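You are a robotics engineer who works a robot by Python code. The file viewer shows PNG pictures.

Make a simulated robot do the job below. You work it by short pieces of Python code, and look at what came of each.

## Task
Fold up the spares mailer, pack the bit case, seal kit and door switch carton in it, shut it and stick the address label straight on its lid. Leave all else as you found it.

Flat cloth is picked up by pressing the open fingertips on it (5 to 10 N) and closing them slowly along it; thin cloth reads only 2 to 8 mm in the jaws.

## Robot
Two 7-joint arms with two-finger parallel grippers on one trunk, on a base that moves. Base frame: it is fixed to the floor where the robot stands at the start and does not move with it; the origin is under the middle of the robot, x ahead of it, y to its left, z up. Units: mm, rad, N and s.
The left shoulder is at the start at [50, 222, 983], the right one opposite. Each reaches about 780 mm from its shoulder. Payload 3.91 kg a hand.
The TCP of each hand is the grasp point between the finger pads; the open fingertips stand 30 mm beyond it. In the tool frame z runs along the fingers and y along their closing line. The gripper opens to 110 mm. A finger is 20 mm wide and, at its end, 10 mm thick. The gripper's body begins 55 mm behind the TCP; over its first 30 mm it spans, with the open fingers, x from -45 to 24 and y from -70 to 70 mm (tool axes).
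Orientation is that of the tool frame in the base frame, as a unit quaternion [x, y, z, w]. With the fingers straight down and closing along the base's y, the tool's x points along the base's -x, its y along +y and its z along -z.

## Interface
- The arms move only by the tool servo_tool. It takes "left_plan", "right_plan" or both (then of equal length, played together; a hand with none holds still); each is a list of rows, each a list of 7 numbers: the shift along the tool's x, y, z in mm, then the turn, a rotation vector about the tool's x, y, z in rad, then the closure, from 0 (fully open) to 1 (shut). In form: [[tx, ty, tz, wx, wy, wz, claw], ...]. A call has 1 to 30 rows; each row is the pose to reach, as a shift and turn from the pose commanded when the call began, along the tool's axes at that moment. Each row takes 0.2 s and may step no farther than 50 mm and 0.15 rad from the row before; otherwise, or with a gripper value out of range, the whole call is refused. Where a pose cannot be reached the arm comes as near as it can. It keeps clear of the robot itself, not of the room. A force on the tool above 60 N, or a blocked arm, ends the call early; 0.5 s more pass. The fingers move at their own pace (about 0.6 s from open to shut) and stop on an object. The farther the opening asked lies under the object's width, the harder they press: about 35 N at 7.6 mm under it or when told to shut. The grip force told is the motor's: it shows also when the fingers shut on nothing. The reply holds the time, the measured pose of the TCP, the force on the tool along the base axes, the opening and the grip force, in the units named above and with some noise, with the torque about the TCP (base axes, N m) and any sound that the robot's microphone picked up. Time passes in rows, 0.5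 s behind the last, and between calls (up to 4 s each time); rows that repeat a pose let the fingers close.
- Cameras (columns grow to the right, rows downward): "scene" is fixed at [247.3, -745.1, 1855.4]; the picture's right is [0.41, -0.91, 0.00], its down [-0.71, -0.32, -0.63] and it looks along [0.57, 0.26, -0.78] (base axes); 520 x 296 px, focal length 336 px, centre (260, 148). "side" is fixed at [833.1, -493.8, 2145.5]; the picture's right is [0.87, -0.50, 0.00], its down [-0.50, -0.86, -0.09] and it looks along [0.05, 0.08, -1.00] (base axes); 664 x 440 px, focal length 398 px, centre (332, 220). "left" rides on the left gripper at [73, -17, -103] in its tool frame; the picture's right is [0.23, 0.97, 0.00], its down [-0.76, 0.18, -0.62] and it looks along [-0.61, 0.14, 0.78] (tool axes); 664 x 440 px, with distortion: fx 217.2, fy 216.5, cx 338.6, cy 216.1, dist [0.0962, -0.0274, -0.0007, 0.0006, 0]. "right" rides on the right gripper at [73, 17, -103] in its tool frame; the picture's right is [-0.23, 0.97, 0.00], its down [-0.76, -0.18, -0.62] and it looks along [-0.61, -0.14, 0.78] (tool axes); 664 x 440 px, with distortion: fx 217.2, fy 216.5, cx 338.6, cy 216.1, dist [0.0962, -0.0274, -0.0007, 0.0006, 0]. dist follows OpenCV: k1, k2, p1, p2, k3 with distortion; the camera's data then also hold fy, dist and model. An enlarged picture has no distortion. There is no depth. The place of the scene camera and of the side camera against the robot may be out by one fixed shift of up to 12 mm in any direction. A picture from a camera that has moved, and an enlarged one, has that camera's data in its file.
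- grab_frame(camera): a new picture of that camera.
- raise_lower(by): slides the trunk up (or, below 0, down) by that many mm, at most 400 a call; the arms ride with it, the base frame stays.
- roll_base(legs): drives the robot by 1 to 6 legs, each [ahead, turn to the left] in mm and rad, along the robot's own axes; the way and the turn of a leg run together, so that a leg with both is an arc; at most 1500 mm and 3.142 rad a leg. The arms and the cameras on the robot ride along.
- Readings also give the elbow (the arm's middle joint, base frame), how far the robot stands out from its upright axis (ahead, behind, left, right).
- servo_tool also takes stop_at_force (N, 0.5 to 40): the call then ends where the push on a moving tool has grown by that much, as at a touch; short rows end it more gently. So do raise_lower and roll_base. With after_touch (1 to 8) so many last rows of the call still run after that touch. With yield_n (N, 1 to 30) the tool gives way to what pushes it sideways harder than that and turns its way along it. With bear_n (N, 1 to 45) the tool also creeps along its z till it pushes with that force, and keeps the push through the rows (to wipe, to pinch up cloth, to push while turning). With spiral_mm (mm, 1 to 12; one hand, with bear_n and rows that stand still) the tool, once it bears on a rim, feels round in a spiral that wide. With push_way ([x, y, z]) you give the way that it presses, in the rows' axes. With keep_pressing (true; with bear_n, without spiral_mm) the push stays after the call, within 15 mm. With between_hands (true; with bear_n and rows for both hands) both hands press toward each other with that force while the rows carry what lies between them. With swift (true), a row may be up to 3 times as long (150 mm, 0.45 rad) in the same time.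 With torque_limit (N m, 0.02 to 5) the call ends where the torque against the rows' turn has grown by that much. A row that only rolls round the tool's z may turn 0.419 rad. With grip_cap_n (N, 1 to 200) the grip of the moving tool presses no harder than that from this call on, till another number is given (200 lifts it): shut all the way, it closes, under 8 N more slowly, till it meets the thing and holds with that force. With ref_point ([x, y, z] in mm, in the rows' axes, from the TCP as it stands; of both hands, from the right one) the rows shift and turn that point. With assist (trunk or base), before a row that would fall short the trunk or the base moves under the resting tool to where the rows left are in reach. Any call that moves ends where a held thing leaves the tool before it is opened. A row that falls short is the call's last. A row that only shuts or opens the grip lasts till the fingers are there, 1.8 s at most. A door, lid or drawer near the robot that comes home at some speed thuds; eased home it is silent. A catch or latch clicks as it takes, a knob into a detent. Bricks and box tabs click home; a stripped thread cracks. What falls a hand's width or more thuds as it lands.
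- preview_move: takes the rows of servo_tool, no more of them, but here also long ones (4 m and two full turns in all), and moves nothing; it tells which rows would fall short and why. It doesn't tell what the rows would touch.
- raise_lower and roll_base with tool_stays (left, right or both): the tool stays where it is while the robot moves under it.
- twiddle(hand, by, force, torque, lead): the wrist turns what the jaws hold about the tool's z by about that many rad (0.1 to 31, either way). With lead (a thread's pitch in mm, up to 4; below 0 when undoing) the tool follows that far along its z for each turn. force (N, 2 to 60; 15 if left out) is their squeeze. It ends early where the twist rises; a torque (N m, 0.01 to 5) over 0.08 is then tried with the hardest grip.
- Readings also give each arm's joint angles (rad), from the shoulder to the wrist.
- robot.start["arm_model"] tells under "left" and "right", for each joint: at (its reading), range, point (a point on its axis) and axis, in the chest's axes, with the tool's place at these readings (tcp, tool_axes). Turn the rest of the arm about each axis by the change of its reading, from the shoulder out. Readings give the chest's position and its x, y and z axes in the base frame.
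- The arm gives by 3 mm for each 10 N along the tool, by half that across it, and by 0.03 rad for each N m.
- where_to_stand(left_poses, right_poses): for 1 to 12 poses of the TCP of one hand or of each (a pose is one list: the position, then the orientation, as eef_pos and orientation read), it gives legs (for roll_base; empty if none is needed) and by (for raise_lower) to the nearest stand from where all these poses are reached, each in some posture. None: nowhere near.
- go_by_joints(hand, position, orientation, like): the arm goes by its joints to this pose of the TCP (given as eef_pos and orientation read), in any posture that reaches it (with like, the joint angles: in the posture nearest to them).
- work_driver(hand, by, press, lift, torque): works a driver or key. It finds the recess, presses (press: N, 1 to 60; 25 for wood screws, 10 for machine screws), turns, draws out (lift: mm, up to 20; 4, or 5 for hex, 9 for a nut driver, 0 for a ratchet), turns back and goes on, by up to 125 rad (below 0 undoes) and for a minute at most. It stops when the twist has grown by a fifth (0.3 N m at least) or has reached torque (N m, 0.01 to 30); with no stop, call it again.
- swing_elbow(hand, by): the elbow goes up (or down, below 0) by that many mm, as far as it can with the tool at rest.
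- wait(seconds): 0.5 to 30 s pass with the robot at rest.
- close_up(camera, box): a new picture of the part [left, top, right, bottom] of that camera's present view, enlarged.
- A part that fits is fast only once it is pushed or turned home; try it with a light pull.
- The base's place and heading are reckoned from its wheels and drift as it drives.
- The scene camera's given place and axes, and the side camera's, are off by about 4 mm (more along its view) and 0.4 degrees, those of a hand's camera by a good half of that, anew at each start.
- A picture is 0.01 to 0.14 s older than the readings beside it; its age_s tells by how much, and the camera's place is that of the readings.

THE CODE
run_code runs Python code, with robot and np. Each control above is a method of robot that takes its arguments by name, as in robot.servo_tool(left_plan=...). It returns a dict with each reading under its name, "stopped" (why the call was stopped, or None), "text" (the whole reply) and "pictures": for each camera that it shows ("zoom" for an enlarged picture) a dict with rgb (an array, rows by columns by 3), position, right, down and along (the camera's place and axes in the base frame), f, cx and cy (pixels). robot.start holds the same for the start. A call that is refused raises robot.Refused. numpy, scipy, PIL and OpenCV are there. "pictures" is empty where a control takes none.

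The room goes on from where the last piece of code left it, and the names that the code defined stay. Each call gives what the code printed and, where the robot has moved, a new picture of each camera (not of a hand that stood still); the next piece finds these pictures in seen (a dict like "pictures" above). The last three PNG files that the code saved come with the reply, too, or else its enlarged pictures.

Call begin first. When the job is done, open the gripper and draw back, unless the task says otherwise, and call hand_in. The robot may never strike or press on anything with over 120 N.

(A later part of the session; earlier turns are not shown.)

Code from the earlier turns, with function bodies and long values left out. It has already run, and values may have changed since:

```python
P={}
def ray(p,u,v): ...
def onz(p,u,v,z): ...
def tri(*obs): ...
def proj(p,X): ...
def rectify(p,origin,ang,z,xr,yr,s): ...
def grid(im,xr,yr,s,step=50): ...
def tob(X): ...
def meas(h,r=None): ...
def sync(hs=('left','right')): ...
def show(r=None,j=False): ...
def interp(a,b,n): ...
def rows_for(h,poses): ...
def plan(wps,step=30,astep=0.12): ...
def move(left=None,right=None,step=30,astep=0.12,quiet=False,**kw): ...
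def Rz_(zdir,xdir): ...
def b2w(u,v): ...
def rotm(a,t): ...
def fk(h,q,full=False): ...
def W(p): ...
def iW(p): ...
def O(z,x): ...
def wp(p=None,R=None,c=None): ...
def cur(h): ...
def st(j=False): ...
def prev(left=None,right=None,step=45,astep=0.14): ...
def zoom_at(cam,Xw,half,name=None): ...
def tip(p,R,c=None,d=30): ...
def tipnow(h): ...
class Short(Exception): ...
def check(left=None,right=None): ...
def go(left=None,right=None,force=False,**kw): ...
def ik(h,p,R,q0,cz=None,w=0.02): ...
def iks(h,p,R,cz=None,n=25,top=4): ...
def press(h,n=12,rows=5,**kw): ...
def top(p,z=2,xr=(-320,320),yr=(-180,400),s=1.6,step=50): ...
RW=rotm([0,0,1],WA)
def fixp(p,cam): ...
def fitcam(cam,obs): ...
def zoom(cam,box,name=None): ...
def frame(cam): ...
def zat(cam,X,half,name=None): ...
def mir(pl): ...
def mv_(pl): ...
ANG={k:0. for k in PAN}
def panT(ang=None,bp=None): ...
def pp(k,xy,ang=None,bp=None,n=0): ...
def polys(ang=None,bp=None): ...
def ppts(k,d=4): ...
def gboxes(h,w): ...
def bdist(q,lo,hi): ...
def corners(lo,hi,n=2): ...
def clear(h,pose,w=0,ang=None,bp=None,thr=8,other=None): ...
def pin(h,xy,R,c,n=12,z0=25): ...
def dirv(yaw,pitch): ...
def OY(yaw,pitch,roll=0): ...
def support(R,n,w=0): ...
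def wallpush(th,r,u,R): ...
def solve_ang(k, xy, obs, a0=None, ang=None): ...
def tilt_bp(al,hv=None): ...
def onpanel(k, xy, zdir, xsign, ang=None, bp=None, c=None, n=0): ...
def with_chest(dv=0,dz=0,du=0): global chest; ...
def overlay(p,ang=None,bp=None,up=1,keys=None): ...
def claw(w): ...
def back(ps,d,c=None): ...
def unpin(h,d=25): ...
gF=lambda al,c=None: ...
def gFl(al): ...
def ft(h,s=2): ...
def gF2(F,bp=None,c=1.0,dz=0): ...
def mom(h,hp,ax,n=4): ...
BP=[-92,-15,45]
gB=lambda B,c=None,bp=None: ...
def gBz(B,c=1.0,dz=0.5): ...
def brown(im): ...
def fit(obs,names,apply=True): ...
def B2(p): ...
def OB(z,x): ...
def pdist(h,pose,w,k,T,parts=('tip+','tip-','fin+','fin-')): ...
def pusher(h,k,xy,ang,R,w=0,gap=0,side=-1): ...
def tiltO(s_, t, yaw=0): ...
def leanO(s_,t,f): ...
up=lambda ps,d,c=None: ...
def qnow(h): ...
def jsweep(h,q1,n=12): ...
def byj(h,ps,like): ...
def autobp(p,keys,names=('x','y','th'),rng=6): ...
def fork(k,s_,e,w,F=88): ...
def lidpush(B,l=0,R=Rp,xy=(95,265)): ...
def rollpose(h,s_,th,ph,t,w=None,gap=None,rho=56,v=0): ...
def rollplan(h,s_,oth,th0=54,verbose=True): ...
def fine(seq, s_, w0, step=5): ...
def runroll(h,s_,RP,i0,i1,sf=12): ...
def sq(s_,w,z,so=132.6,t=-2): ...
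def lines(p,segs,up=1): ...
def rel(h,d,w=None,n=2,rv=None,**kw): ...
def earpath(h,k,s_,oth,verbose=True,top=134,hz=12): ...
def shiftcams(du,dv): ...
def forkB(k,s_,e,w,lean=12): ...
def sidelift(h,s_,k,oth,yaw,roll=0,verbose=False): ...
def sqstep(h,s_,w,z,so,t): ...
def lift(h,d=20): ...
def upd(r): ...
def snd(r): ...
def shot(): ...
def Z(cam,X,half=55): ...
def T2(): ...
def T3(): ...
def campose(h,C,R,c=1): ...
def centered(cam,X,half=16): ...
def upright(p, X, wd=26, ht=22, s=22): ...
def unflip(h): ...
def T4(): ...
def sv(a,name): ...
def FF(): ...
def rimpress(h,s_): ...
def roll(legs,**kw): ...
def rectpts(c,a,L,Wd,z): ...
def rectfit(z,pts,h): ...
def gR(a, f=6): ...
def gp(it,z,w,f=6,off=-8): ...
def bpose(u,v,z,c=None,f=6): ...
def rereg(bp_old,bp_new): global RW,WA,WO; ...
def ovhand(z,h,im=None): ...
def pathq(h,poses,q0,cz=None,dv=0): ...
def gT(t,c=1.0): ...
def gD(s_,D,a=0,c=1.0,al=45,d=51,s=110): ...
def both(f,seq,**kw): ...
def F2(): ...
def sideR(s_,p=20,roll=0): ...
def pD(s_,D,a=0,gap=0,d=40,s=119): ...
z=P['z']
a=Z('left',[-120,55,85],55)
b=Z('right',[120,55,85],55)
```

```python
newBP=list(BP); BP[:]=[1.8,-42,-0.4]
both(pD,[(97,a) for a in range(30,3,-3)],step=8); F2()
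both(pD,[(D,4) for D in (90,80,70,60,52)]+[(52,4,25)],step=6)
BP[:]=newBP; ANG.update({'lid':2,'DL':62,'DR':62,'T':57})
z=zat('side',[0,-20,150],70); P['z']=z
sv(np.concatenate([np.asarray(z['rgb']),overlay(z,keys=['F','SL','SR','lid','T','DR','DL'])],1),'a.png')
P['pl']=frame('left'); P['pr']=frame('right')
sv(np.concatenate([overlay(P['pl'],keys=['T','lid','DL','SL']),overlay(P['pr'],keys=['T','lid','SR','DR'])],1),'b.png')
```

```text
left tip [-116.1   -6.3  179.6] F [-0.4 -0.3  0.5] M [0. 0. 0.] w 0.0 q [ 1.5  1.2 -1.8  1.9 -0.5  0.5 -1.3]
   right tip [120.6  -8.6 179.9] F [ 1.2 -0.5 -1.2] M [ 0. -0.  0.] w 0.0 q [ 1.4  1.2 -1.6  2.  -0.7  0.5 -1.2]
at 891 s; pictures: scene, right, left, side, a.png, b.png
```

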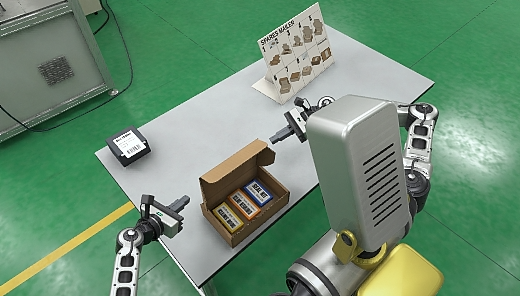

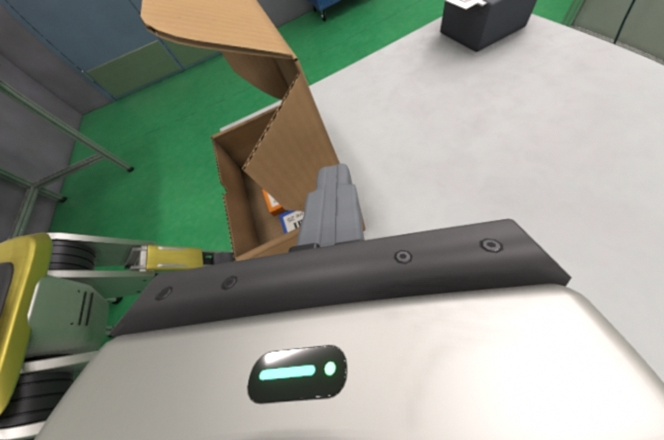

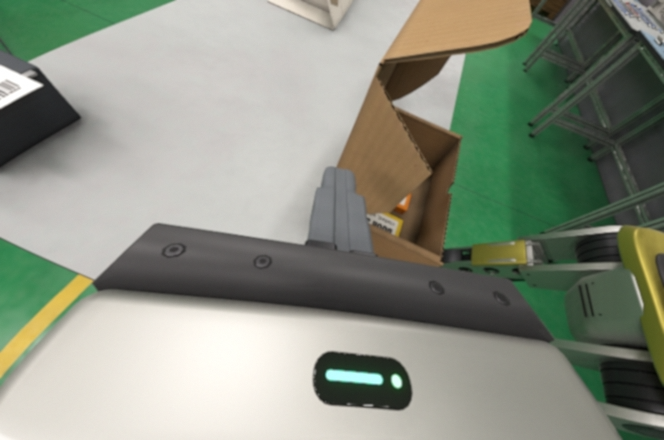

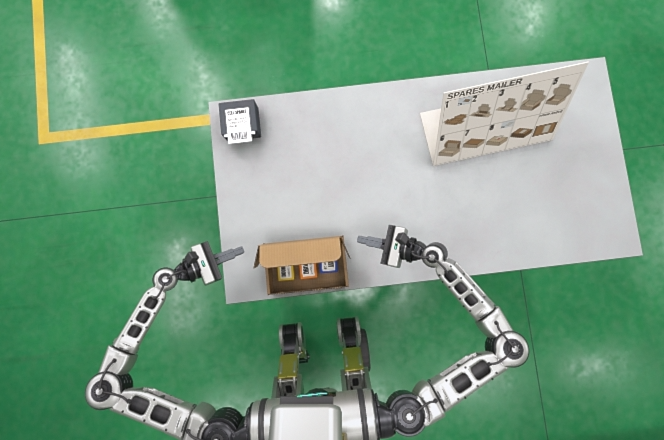

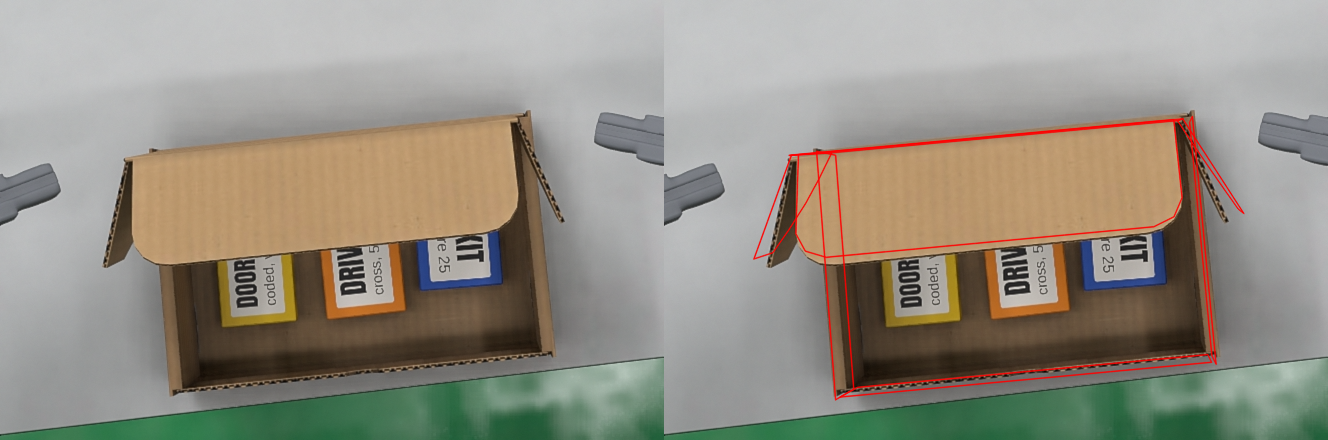

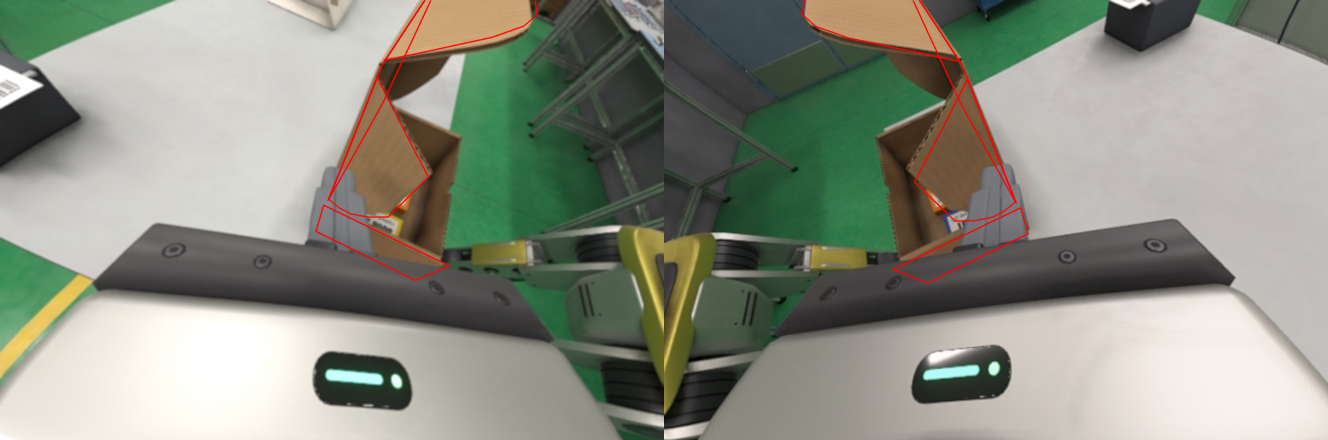

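```python
z=P['z']
fit([(z,(170,396),'SL',(-204.7,-82.5,-1.3)),(z,(150,150),'SL',(-204.7,82.5,-1.3)),(z,(554,357),'SR',(204.7,-82.5,-1.3)),(z,(530,112),'SR',(204.7,82.5,-1.3)),(z,(125,159),'lid',(-116.2,316.4)),(z,(517,119),'lid',(116.2,316.4)),(z,(105,267),'DL',(-184,286)),(z,(563,220),'DR',(184,286)),(z,(162,265),'T',(-93,387.3)),(z,(490,233),'T',(93,387.3))],['x','y','th','lid','DL','DR','T'])
a0=ANG['lid']
def pE(s_,D,a,gap=0): return pD(s_,D,a,gap,d=19,s=128)
both(pE,[(70,a0,22),(70,a0,5)],step=12)
both(pE,[(70,a0,0)]+[(D,a0) for D in range(75,101,5)],step=3); F2()
ANG.update({'DL':94,'DR':94})
z=zat('side',[0,-20,150],70); P['z']=z
sv(np.concatenate([np.asarray(z['rgb']),overlay(z,keys=['F','SL','SR','lid','T','DR','DL'])],1),'a.png')
```

```text
{'x': 4.6, 'y': -42.7, 'th': -0.2, 'lid': 3.4, 'DL': 70.0, 'DR': 71.1, 'T': 60.0} res [-0.   1.2 -0.9 -1.   0.   1.2 -1.6 -1.2 -0.8  0.1  0.8  0.5  0.2 -0.7  0.4  0.8  1.8  0.1 -0.3 -0.8]
   left tip [-117.1   19.3  194. ] F [-3.2 -0.4 -0.4] M [-0.  0. -0.] w 0.0 q [ 1.6  1.1 -1.8  1.8 -0.5  0.6 -1.3]
   right tip [126.5  18.5 193.3] F [2.7 0.7 0.8] M [ 0.   0.1 -0.1] w 0.0 q [ 1.4  1.2 -1.6  1.9 -0.6  0.6 -1.2]
at 894 s; pictures: scene, right, left, side, a.png
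```

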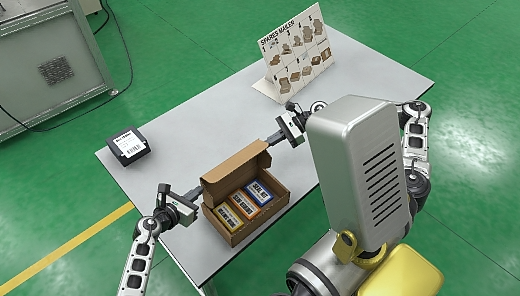

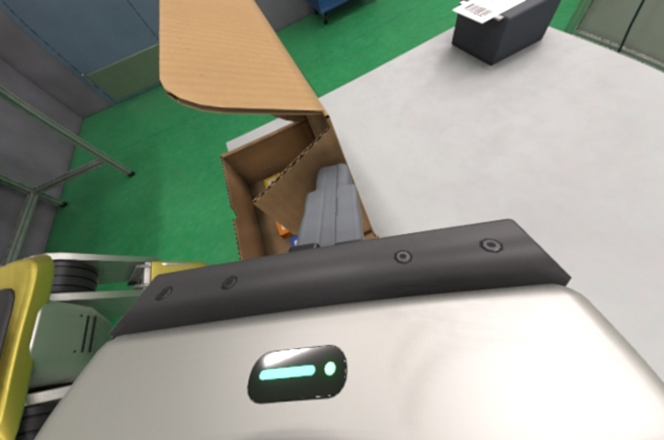

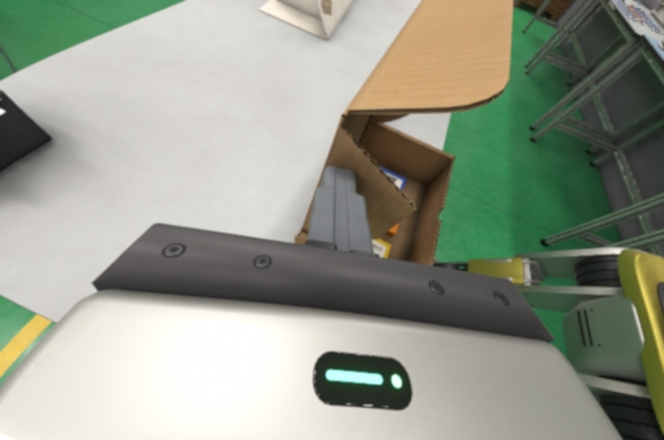

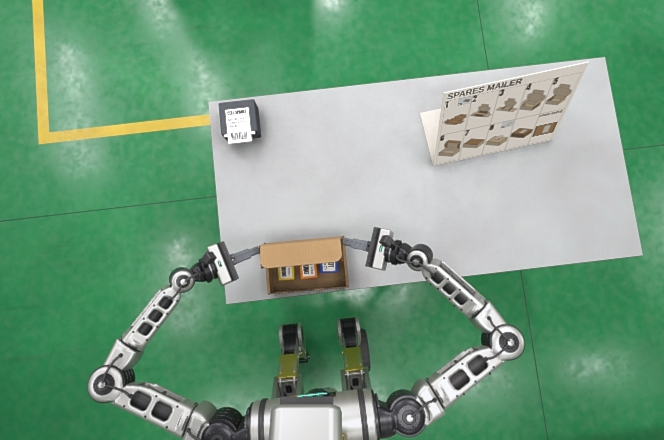

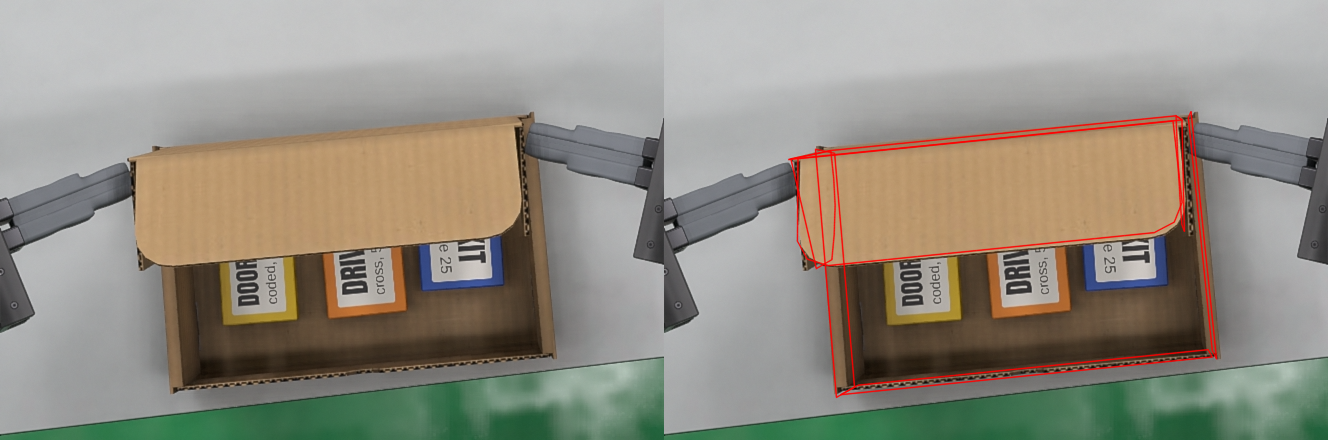

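```python
both(pE,[(103,a0),(106,a0),(106,a0)]+[(106,a) for a in range(6,43,3)],step=8); F2()
ANG.update({'lid':42})
z=zat('side',[0,-40,120],70); P['z']=z
sv(np.concatenate([np.asarray(z['rgb']),overlay(z,keys=['F','SL','SR','lid','T','DR','DL'])],1),'a.png')
a=Z('left',[-120,45,85],70); b=Z('right',[120,45,85],70)
sv(np.concatenate([a,b],1),'b.png')
```

```text
left tip [-114.   -53.3  151. ] F [-2.6  0.9  0.8] M [0. 0. 0.] w 0.0 q [ 1.5  1.3 -1.8  2.1 -0.5  0.4 -1.4]
   right tip [123.2 -53.3 150.1] F [2.3 0.5 0.8] M [ 0.  0. -0.] w 0.0 q [ 1.3  1.3 -1.6  2.1 -0.7  0.4 -1.3]
at 898 s; pictures: scene, right, left, side, a.png, b.png
```

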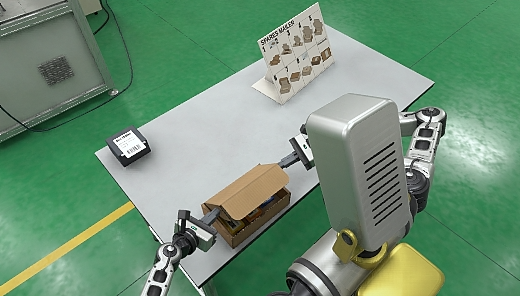

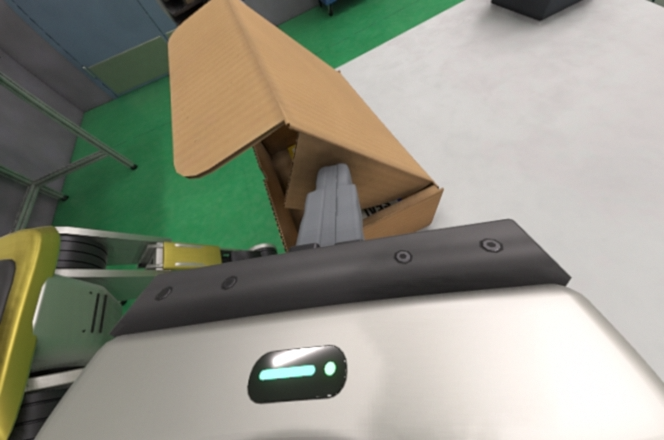

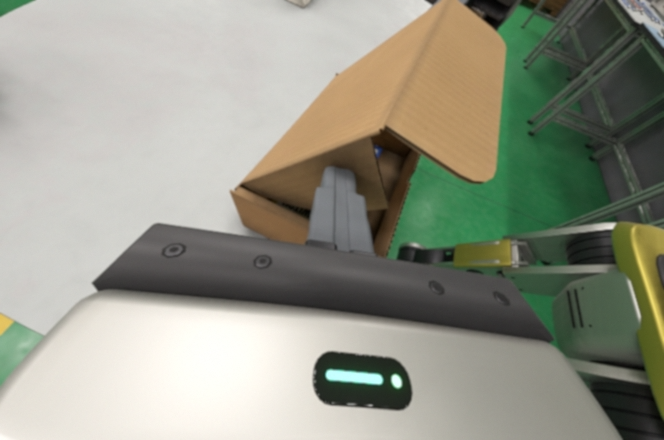

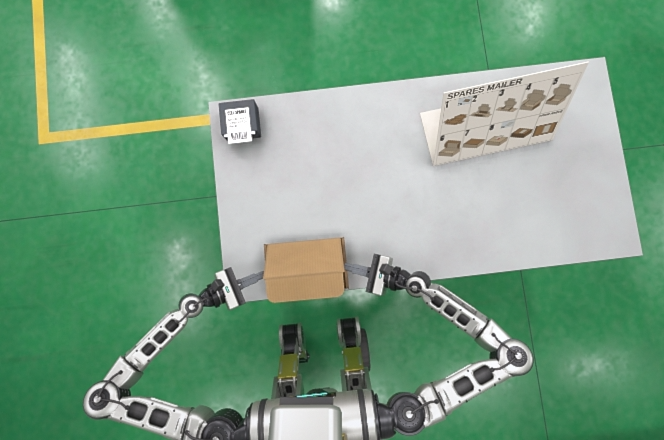

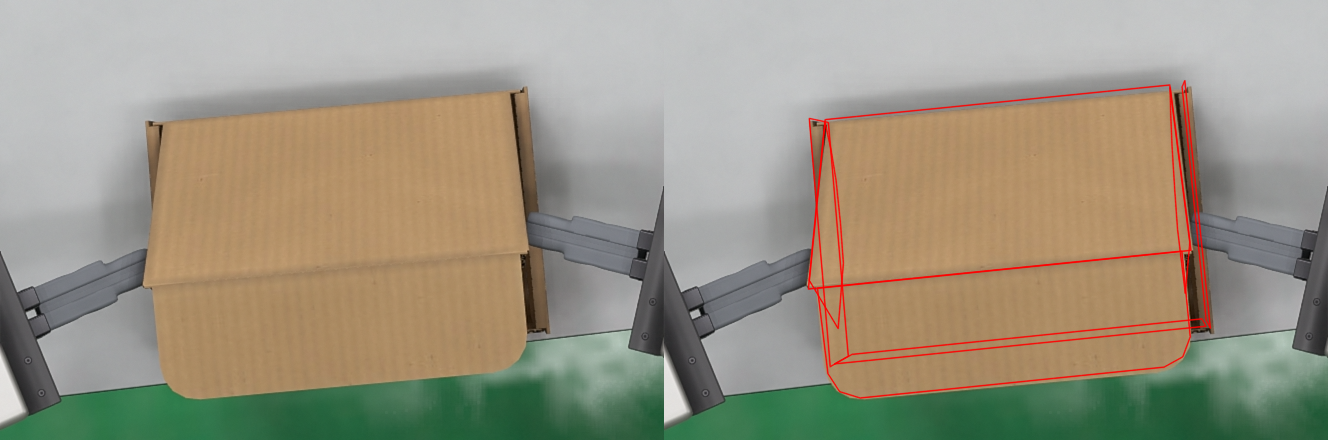

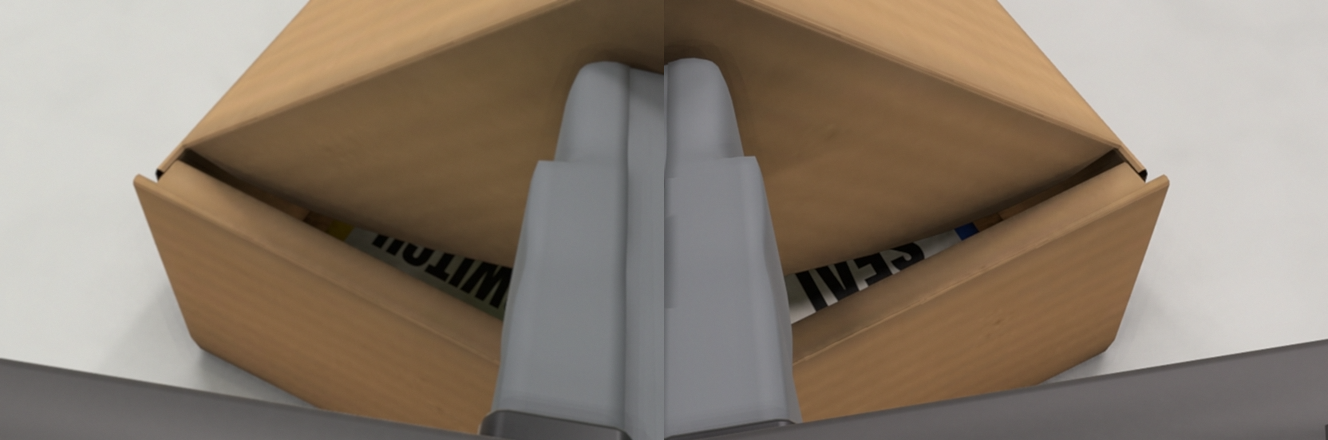

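```python
z=P['z']
fit([(z,(146,121),'SL',(-204.7,82.5,-1.3)),(z,(550,333),'SR',(204.7,-82.5,-1.3)),(z,(527,87),'SR',(204.7,82.5,-1.3)),(z,(143,287),'lid',(-116.2,316.4)),(z,(529,251),'lid',(116.2,316.4)),(z,(187,399),'T',(-93,387.3)),(z,(503,370),'T',(93,387.3))],['x','y','th','lid','T'])
def onpan(p,uv,k,n=-1.3,ang=None):
    R,t=panT(ang)[k]; o,d=ray(p,*uv); o=R.T@(iW(o)-t); d=R.T@RW.T@d; return (o+d*(n-o[2])/d[2])[:2]
za=zat('left',B2([-120,45,85]),70)
for uv in [(190,150),(250,184),(305,209),(370,233),(440,253),(510,268)]: x=onpan(za,uv,'DL'); print(np.round([-x[0]-116.2,x[1]-158.3],1),pp('DL',x))
sv(overlay(za,keys=['DL','ML','SL','lid']),'a.png')
z=zat('scene',[0,-40,100],50); sv(np.concatenate([np.asarray(z['rgb']),overlay(z,keys=['F','SL','SR','lid','T','DR','DL'])],1),'b.png')
```

```text
{'x': 6.2, 'y': -46.0, 'th': -0.6, 'lid': 40.2, 'T': 30.1} res [ 0.6  0.3 -0.1  0.8 -0.8 -0.9  2.1 -0.5  0.1 -0.3 -0.7  0.6 -1.2 -0. ]
[-0.8  4.6] [-109.2   33.5   81.5]
[11.3 10.7] [-108.5   20.4   78.2]
[21.1 18.7] [-107.9    7.8   77.9]
[31.2 30. ] [-107.4   -7.3   79.9]
[40.2 43.8] [-106.9  -23.1   84.5]
[47.4 58.5] [-106.6  -38.1   90.9]
at 898 s; pictures: a.png, b.png
```

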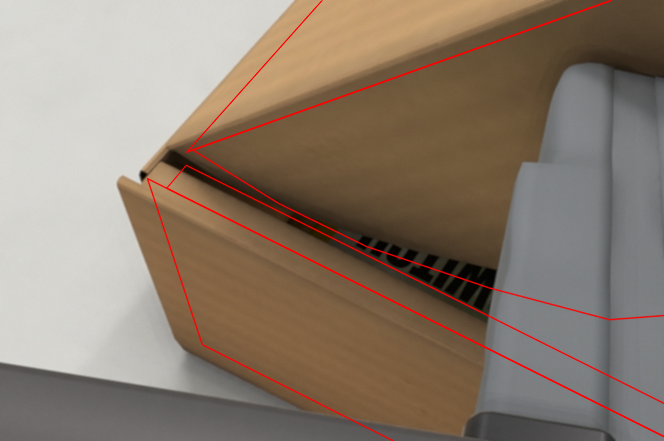

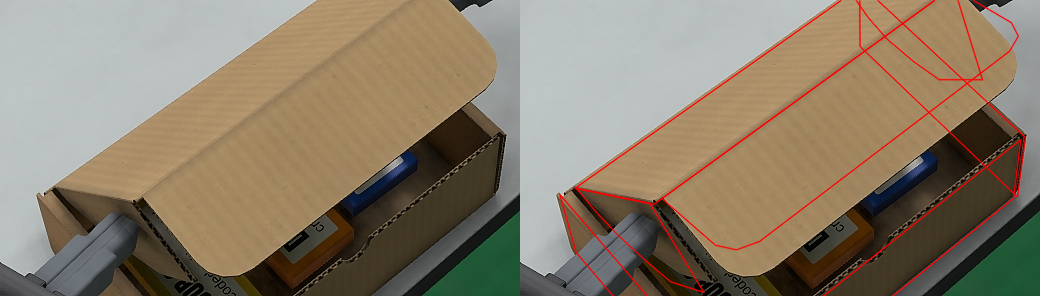

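```python
ANG['T']=60; newBP=list(BP); BP[:]=[4.6,-42.7,-0.2]
both(pE,[(106,a) for a in range(44,63,3)],step=8); F2()
BP[:]=newBP; ANG.update({'lid':60})
z=zat('side',[0,-50,100],70); P['z']=z
sv(np.concatenate([np.asarray(z['rgb']),overlay(z,keys=['F','SL','SR','lid','T','DR','DL'])],1),'a.png')
a=Z('left',[-120,25,85],80); b=Z('right',[120,25,85],80)
sv(np.concatenate([a,b],1),'b.png')
```

```text
left tip [-115.3  -76.5  112.4] F [-3.   1.6  0.8] M [ 0. -0.  0.] w 0.0 q [ 1.3  1.3 -1.8  2.1 -0.4  0.4 -1.6]
   right tip [122.1 -76.1 111.1] F [2.1 0.1 0. ] M [-0. -0.  0.] w 0.0 q [ 1.1  1.3 -1.6  2.1 -0.6  0.3 -1.5]
at 900 s; pictures: scene, right, left, side, a.png, b.png
```

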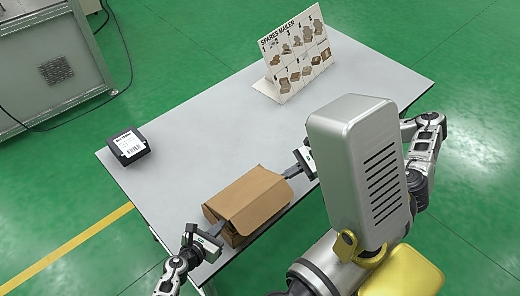

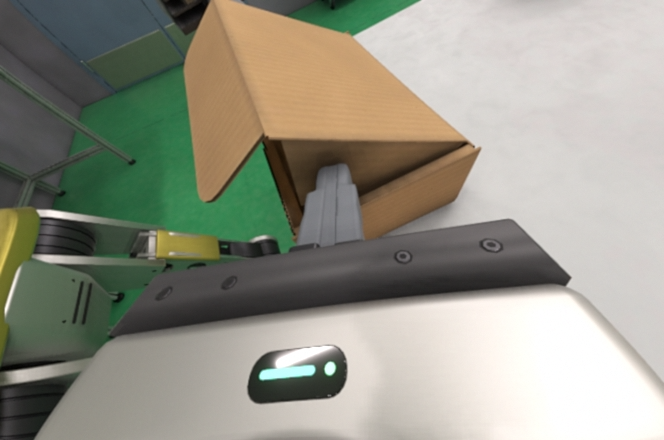

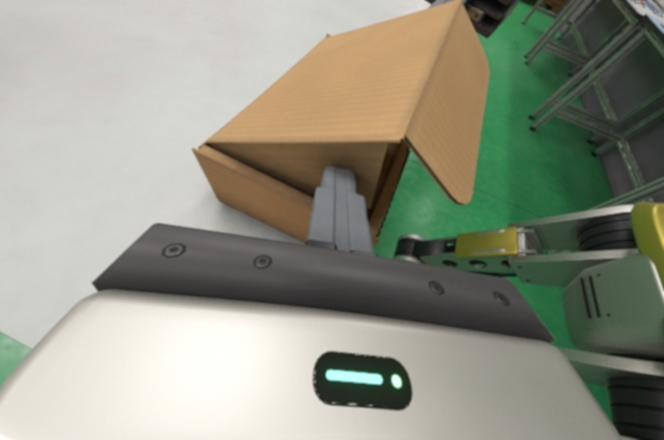

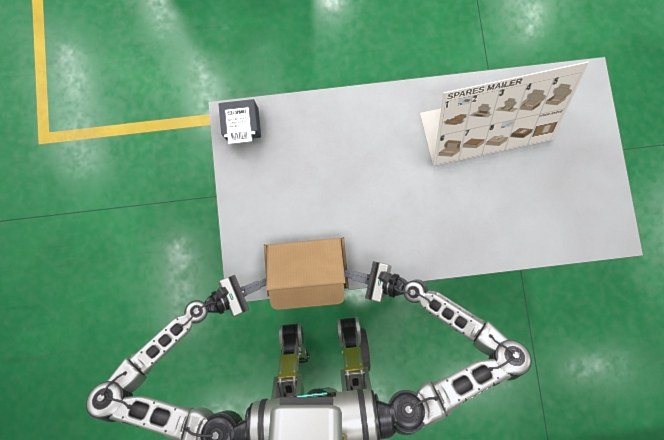

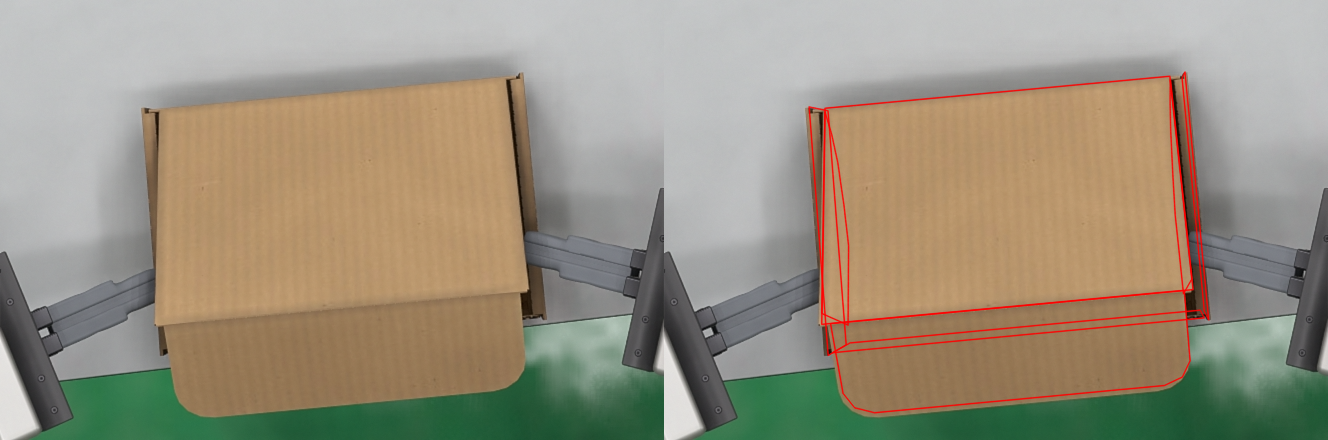

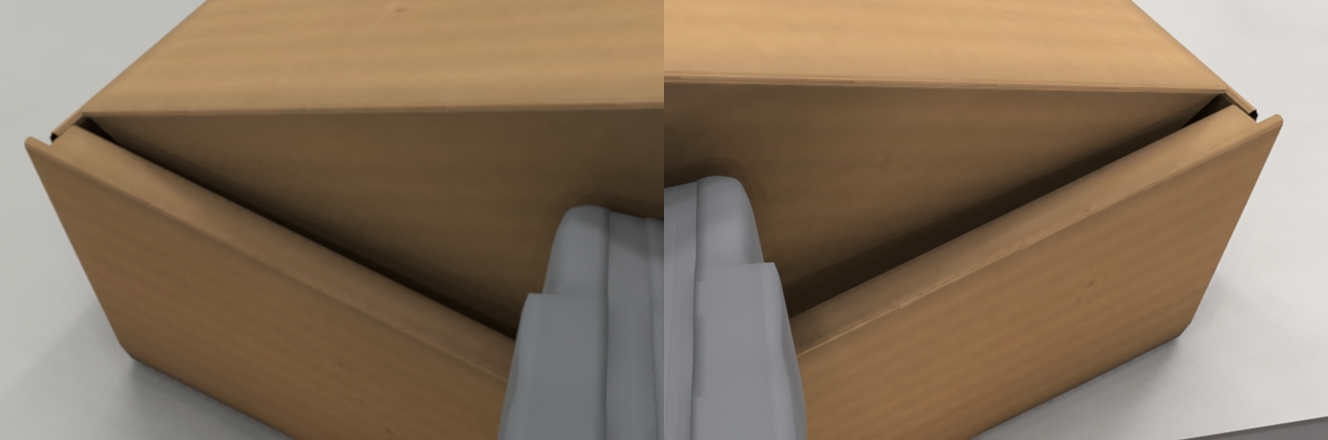

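```python
BP[:]=[4.6,-42.7,-0.2]
both(pE,[(106,a) for a in (65,67,69,70,70,70,70,70)],step=8); F2()
both(pE,[(106,a) for a in (67,64,61,58)],step=8); F2()
both(pE,[(106,58,g) for g in (2,4,6,9,14,25,45)],step=10)
BP[:]=newBP; ANG.update({'lid':50,'DL':88,'DR':88})
z=zat('side',[0,-50,100],70); P['z']=z
sv(np.concatenate([np.asarray(z['rgb']),overlay(z,keys=['F','SL','SR','lid','T','DR','DL'])],1),'a.png')
P['pl']=frame('left'); P['pr']=frame('right')
sv(np.concatenate([overlay(P['pl'],keys=['T','lid','DL','SL']),overlay(P['pr'],keys=['T','lid','SR','DR'])],1),'b.png')
```

```text
left tip [-115.5  -79.2   92.6] F [-2.3 -1.4  0.1] M [ 0. -0. -0.] w 0.0 q [ 1.2  1.3 -1.8  2.1 -0.4  0.4 -1.7]
   right tip [123.3 -81.3  93.3] F [ 2.1 -0.1  2.7] M [-0.  0.  0.] w 0.0 q [ 1.   1.3 -1.6  2.1 -0.6  0.3 -1.6]
   left tip [-114.5  -71.5  117.2] F [-2.6 -0.4  1.1] M [-0. -0. -0.] w 0.0 q [ 1.3  1.3 -1.8  2.1 -0.5  0.4 -1.6]
   right tip [124.3 -73.8 117.8] F [ 1.   0.3 -0.2] M [-0. -0. -0.] w 0.0 q [ 1.1  1.3 -1.6  2.1 -0.6  0.4 -1.4]
at 905 s; pictures: scene, right, left, side, a.png, b.png
```

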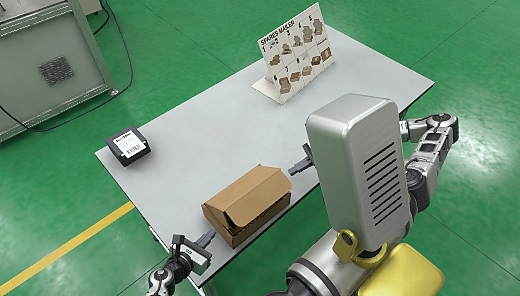

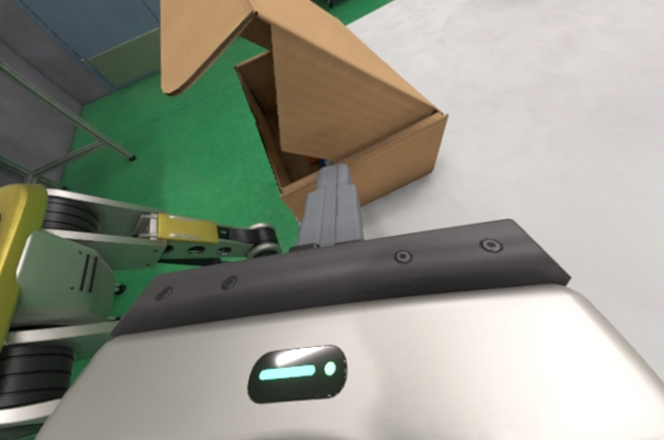

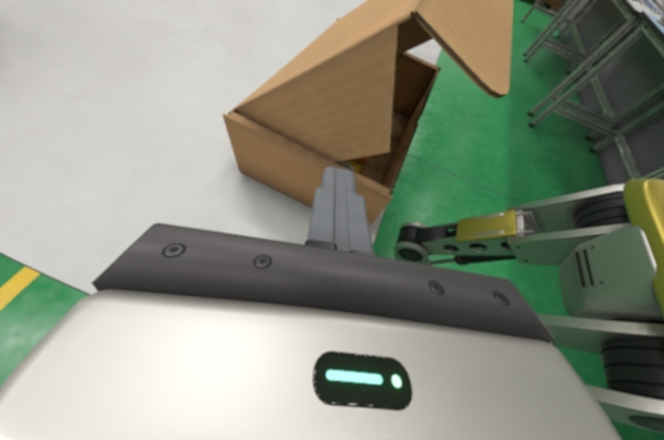

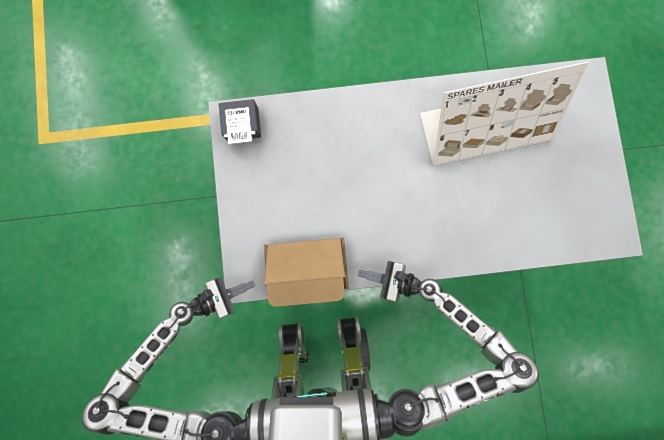

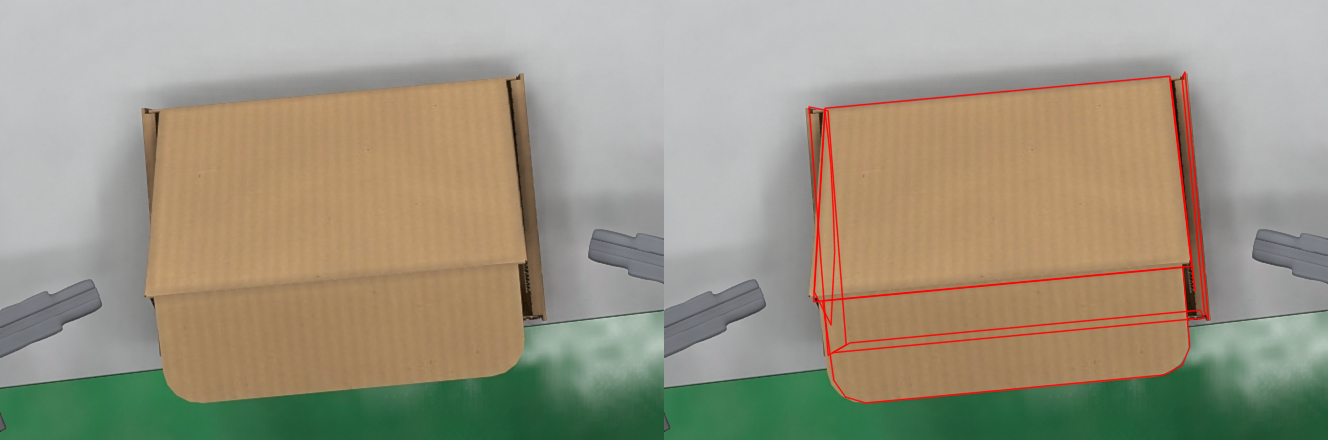

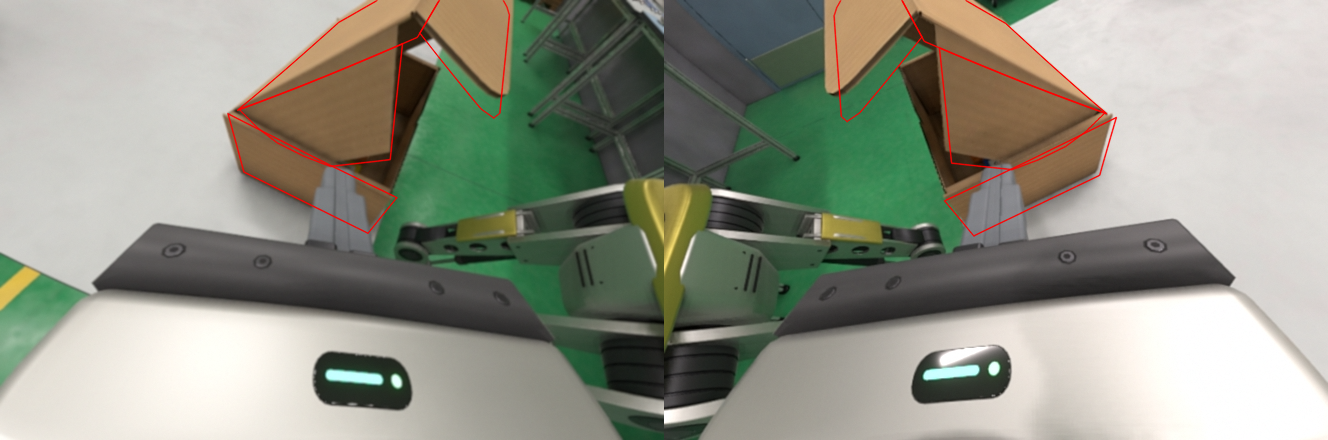

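```python
z=P['z']; ANG['T']=55
fit([(z,(142,108),'SL',(-204.7,82.5,-1.3)),(z,(546,320),'SR',(204.7,-82.5,-1.3)),(z,(523,73),'SR',(204.7,82.5,-1.3)),(z,(145,297),'lid',(-116.2,316.4)),(z,(526,262),'lid',(116.2,316.4))],['x','y','th','lid'])
def rollpath(k,xy,R,angs):
    Cn=[np.array([x,y,30.]) for x in (-10,10) for y in (-10,10)]; out=[]; cur=None; xy=np.array(xy,float); rs=[]
    for ang in angs:
        Rk,tk=panT(ang)[k]; n=RW@Rk[:,2]   # inward normal
        i=int(np.argmax([n@(R@c) for c in Cn]))
        if cur is None: cur=i
        p=W(Rk@np.array([*xy,-1.3])+tk)-R@Cn[cur]
        if i!=cur:
            xy=(Rk.T@(iW(p+R@Cn[i])-tk))[:2]; cur=i; p=W(Rk@np.array([*xy,-1.3])+tk)-R@Cn[cur]
        out.append((p,R,1.0)); rs.append(xy.copy())
    return out,rs
angs=[{'lid':a,'T':t} for a,t in zip(np.linspace(49,59,12),np.linspace(52,107,12))]+[{'lid':a,'T':107} for a in (62,65,68,71,74)]
for yaw,pit in ((110,45),(115,40),(120,35)):
    Rt=OY(yaw,pit); ps,rs=rollpath('T',(40,316.4+52),Rt,angs)
    o=pathq('right',ps,[1.7,0.9,-1.8,2.1,-1.6,1,0.5]); print(yaw,pit,round(max(x[1] for x in o),3),np.round(o[0][0],1),np.round(o[-1][0],1),np.round(rs[-1]-[0,316.4],1))
    print([c for c in clear('right',ps[-1],0,angs[-1]) if c[2]!='T'],[c for c in clear('right',ps[-2],0,angs[-2]) if c[2]!='T'])
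Rb_=OB([0,0,-1],[0,1,0]); bs=tip(B2([25,94.5,42]),Rb_,claw(90))
print(clear('left',bs,90,thr=15,other=(ps[0][0],ps[0][1],0))); iks('left',bs[0],bs[1]); print(qnow('left'))
```

```text
{'x': 5.6, 'y': -46.9, 'th': -0.7, 'lid': 47.9} res [ 0.1 -0.2 -0.7  0.8 -1.2 -0.   1.6 -0.2  0.1 -0.2]
110 45 0.087 [ 2.1  0.3 -1.9  2.5 -2.2  1.4  2. ] [ 2.3 -0.4 -2.5  2.5 -2.7  1.1  3. ] [35.  32.6]
[(-1.4, 'tip+', 'F'), (1.1, 'tip-', 'F')] [(3.5, 'tip+', 'F'), (6.0, 'tip-', 'F')]
115 40 0.144 [ 2.2  0.2 -2.1  2.5 -2.3  1.2  2.1] [ 2.3 -0.4 -2.5  2.5 -2.8  1.2  3. ] [34.4 32.8]
[(-2.1, 'tip+', 'F'), (0.6, 'tip-', 'F')] [(1.3, 'tip+', 'F'), (4.8, 'tip-', 'F')]
120 35 0.196 [ 2.3  0.1 -2.2  2.5 -2.5  1.1  2.3] [ 2.3 -0.4 -2.5  2.5 -2.8  1.2  3. ] [34.1 33. ]
[(-3.2, 'tip+', 'F'), (0.1, 'tip-', 'F')] [(-0.7, 'tip+', 'F'), (3.6, 'tip-', 'F')]
[(0.5, 'fin+', 'B'), (0.5, 'fin+', 'lid'), (0.5, 'fin-', 'B'), (0.5, 'fin-', 'lid'), (2.1, 'tip+', 'B'), (2.1, 'tip-', 'B'), (5.4, 'tip+', 'lid'), (5.4, 'tip-', 'lid')]
  margin 0.29 [1.77, -0.12, -2.27, 1.03, -0.97, 1.1, 0.91] elbow [-166.4 -125.3  381.6]
  margin 0.26 [1.15, -0.05, -1.07, 1.03, 0.93, -1.75, -2.25] elbow [-182.7 -142.1  222.5]
  margin 0.19 [1.82, -0.16, -2.37, 1.03, -0.84, 1.05, 0.86] elbow [-155.2 -129.4  393.2]
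  margin 0.19 [1.07, -0.1, -0.92, 1.03, 0.76, -1.82, -2.31] elbow [-170.  -151.5  205.6]
[ 1.2  1.4 -1.7  2.  -0.4  0.5 -1.7]
at 905 s; pictures: none, as the robot has not moved
```

```python
for u0 in (-35,-60):
  for yaw,pit in ((100,50),(110,50),(110,42),(120,45)):
    Rt=OY(yaw,pit); ps,rs=rollpath('T',(u0,316.4+52),Rt,angs)
    for cz in (320,250):
        o=pathq('right',ps,[1.7,0.9,-1.8,2.1,-1.6,1,0.5],cz); print(u0,yaw,pit,cz,round(max(x[1] for x in o),3),np.round(o[0][0],1),np.round(o[-1][0],1),o[-1][2])
bs=tip(B2([-45,95.5,42]),Rb_,claw(90)); iks('left',bs[0],bs[1],250)
```

```text
-35 100 50 320 0.0 [ 1.9  0.1 -1.6  2.3 -2.   1.7  2. ] [ 1.7 -0.  -1.9  2.2 -2.3  1.6  2.2] [ 207.2 -117.2  352.4]
-35 100 50 250 0.0 [ 2.1  0.1 -1.5  2.2 -1.7  1.6  1.9] [ 1.9  0.  -1.8  2.3 -2.   1.5  2.1] [ 216.8 -133.2  353. ]
-35 110 50 320 0.0 [ 1.9  0.1 -1.6  2.3 -2.1  1.5  1.9] [ 1.7  0.1 -1.9  2.3 -2.4  1.5  2. ] [ 234.6 -115.8  347.3]
-35 110 50 250 0.0 [ 2.1  0.2 -1.5  2.3 -1.8  1.5  1.8] [ 1.9  0.1 -1.8  2.3 -2.1  1.4  2. ] [ 243.7 -131.1  347.3]
-35 110 42 320 0.0 [ 1.8  0.1 -1.7  2.4 -2.2  1.7  2. ] [ 1.6  0.1 -2.   2.3 -2.6  1.6  2.1] [ 227.1 -114.6  326.3]
-35 110 42 250 0.0 [ 2.   0.2 -1.5  2.4 -2.   1.6  1.9] [ 1.9  0.1 -1.8  2.4 -2.3  1.6  2.1] [ 232.6 -126.3  333.2]
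-35 120 45 320 0.0 [ 1.8  0.2 -1.7  2.4 -2.2  1.5  1.8] [ 1.6  0.2 -2.   2.4 -2.6  1.4  1.9] [ 266.4 -116.7  324.8]
-35 120 45 250 0.0 [ 2.   0.3 -1.5  2.4 -1.9  1.4  1.7] [ 1.9  0.2 -1.8  2.4 -2.3  1.4  1.9] [ 272.2 -127.6  326.7]
-60 100 50 320 0.0 [ 1.9 -0.  -1.6  2.2 -2.   1.7  2. ] [ 1.7 -0.1 -1.9  2.1 -2.3  1.6  2.2] [ 183.8 -120.1  353.6]
-60 100 50 250 0.0 [ 2.1  0.  -1.5  2.1 -1.8  1.6  1.9] [ 1.9 -0.1 -1.8  2.2 -2.   1.5  2.1] [ 193.2 -135.4  353.1]
-60 110 50 320 0.0 [ 1.9  0.1 -1.6  2.2 -2.   1.5  1.9] [ 1.7 -0.  -1.9  2.2 -2.3  1.5  2. ] [ 209.4 -116.7  349.6]
-60 110 50 250 0.0 [ 2.1  0.1 -1.5  2.2 -1.8  1.5  1.8] [ 1.9  0.  -1.8  2.2 -2.1  1.4  2. ] [ 218.6 -131.5  348.4]
-60 110 42 320 0.0 [ 1.8  0.  -1.7  2.3 -2.2  1.7  2. ] [ 1.6 -0.  -2.   2.2 -2.5  1.6  2.1] [ 201.9 -116.   329.5]
-60 110 42 250 0.0 [ 2.   0.1 -1.5  2.3 -2.   1.6  1.9] [ 1.9 -0.  -1.8  2.3 -2.3  1.5  2.1] [ 207.8 -127.8  335.2]
-60 120 45 320 0.0 [ 1.8  0.1 -1.7  2.4 -2.2  1.5  1.8] [ 1.6  0.1 -2.   2.3 -2.6  1.4  1.9] [ 238.6 -114.8  328.9]
-60 120 45 250 0.0 [ 2.   0.2 -1.5  2.3 -1.9  1.4  1.7] [ 1.9  0.1 -1.8  2.3 -2.3  1.4  1.9] [ 245.  -125.9  330.2]
  margin 0.30 [2.01, 0.1, -2.27, 1.26, -0.9, 1.17, 0.84] elbow [-230.2 -141.   363.9]
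  margin 0.25 [2.03, 0.08, -2.31, 1.26, -0.85, 1.14, 0.82] elbow [-225.1 -143.   369.3]
  margin 0.11 [1.29, 0.17, -1.06, 1.26, 1.14, -1.9, -2.22] elbow [-249.  -129.1  177. ]
  margin 0.07 [1.25, 0.14, -0.99, 1.26, 1.07, -1.94, -2.24] elbow [-242.5 -131.3  166.5]
at 905 s; pictures: none, as the robot has not moved
```

```python
go(left=[tip([-270,-70,240],sideR(-1,40),claw(90))],right=[tip([270,-90,220],sideR(1,40),1.0)])
r=upd(robot.raise_lower(by=-55)); sync(); st()
go(left=[tip([-260,-20,235],OB([0.3,0,-1],[0.7,0.7,0]),claw(90)),tip(B2([-130,100,225]),Rb_),tip(B2([-45,112,190]),Rb_),tip(B2([-45,108,80]),Rb_)])
go(left=[tip(B2([-45,104,54]),Rb_)],step=10,stop_at_force=3)
go(left=[tip(B2([-45,91,54]),Rb_)],step=2); F2()
z=zat('side',[0,-30,100],70); P['z']=z
sv(np.concatenate([np.asarray(z['rgb']),overlay(z,keys=['F','SL','SR','lid','T','DR','DL'])],1),'a.png')
```

```text
left tcp [-293.   -70.6  205.3] z [0.76, -0.01, -0.65] x [0.65, -0.01, 0.76] F [ 0.2 -0.5 -0.1] w 89.8 gf 0.1 elb [-503.9 -346.7  287. ] 
right tcp [292.4 -89.  185.4] z [-0.77, 0.01, -0.64] x [-0.64, 0.01, 0.77] F [-0.7  0.3  0. ] w 0.0 gf 14.7 elb [ 525.1 -364.9  283.2] 
t 907.6 stopped None chest [   7.5 -464.5  285.7]
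   left tip [-34.2  44.4  54.8] F [-0.1  1.1  0.1] M [ 0.  -0.   0.1] w 89.8 q [ 1.7  0.2 -1.8  1.3 -1.4  1.4  1. ]
   right tip [269.4 -88.7 165.6] F [-0.6  0.1  0.2] M [0. 0. 0.] w 0.0 q [ 1.4  1.5 -1.3  1.9 -0.7  1.3 -1.2]
at 917 s; pictures: scene, right, left, side, a.png
```

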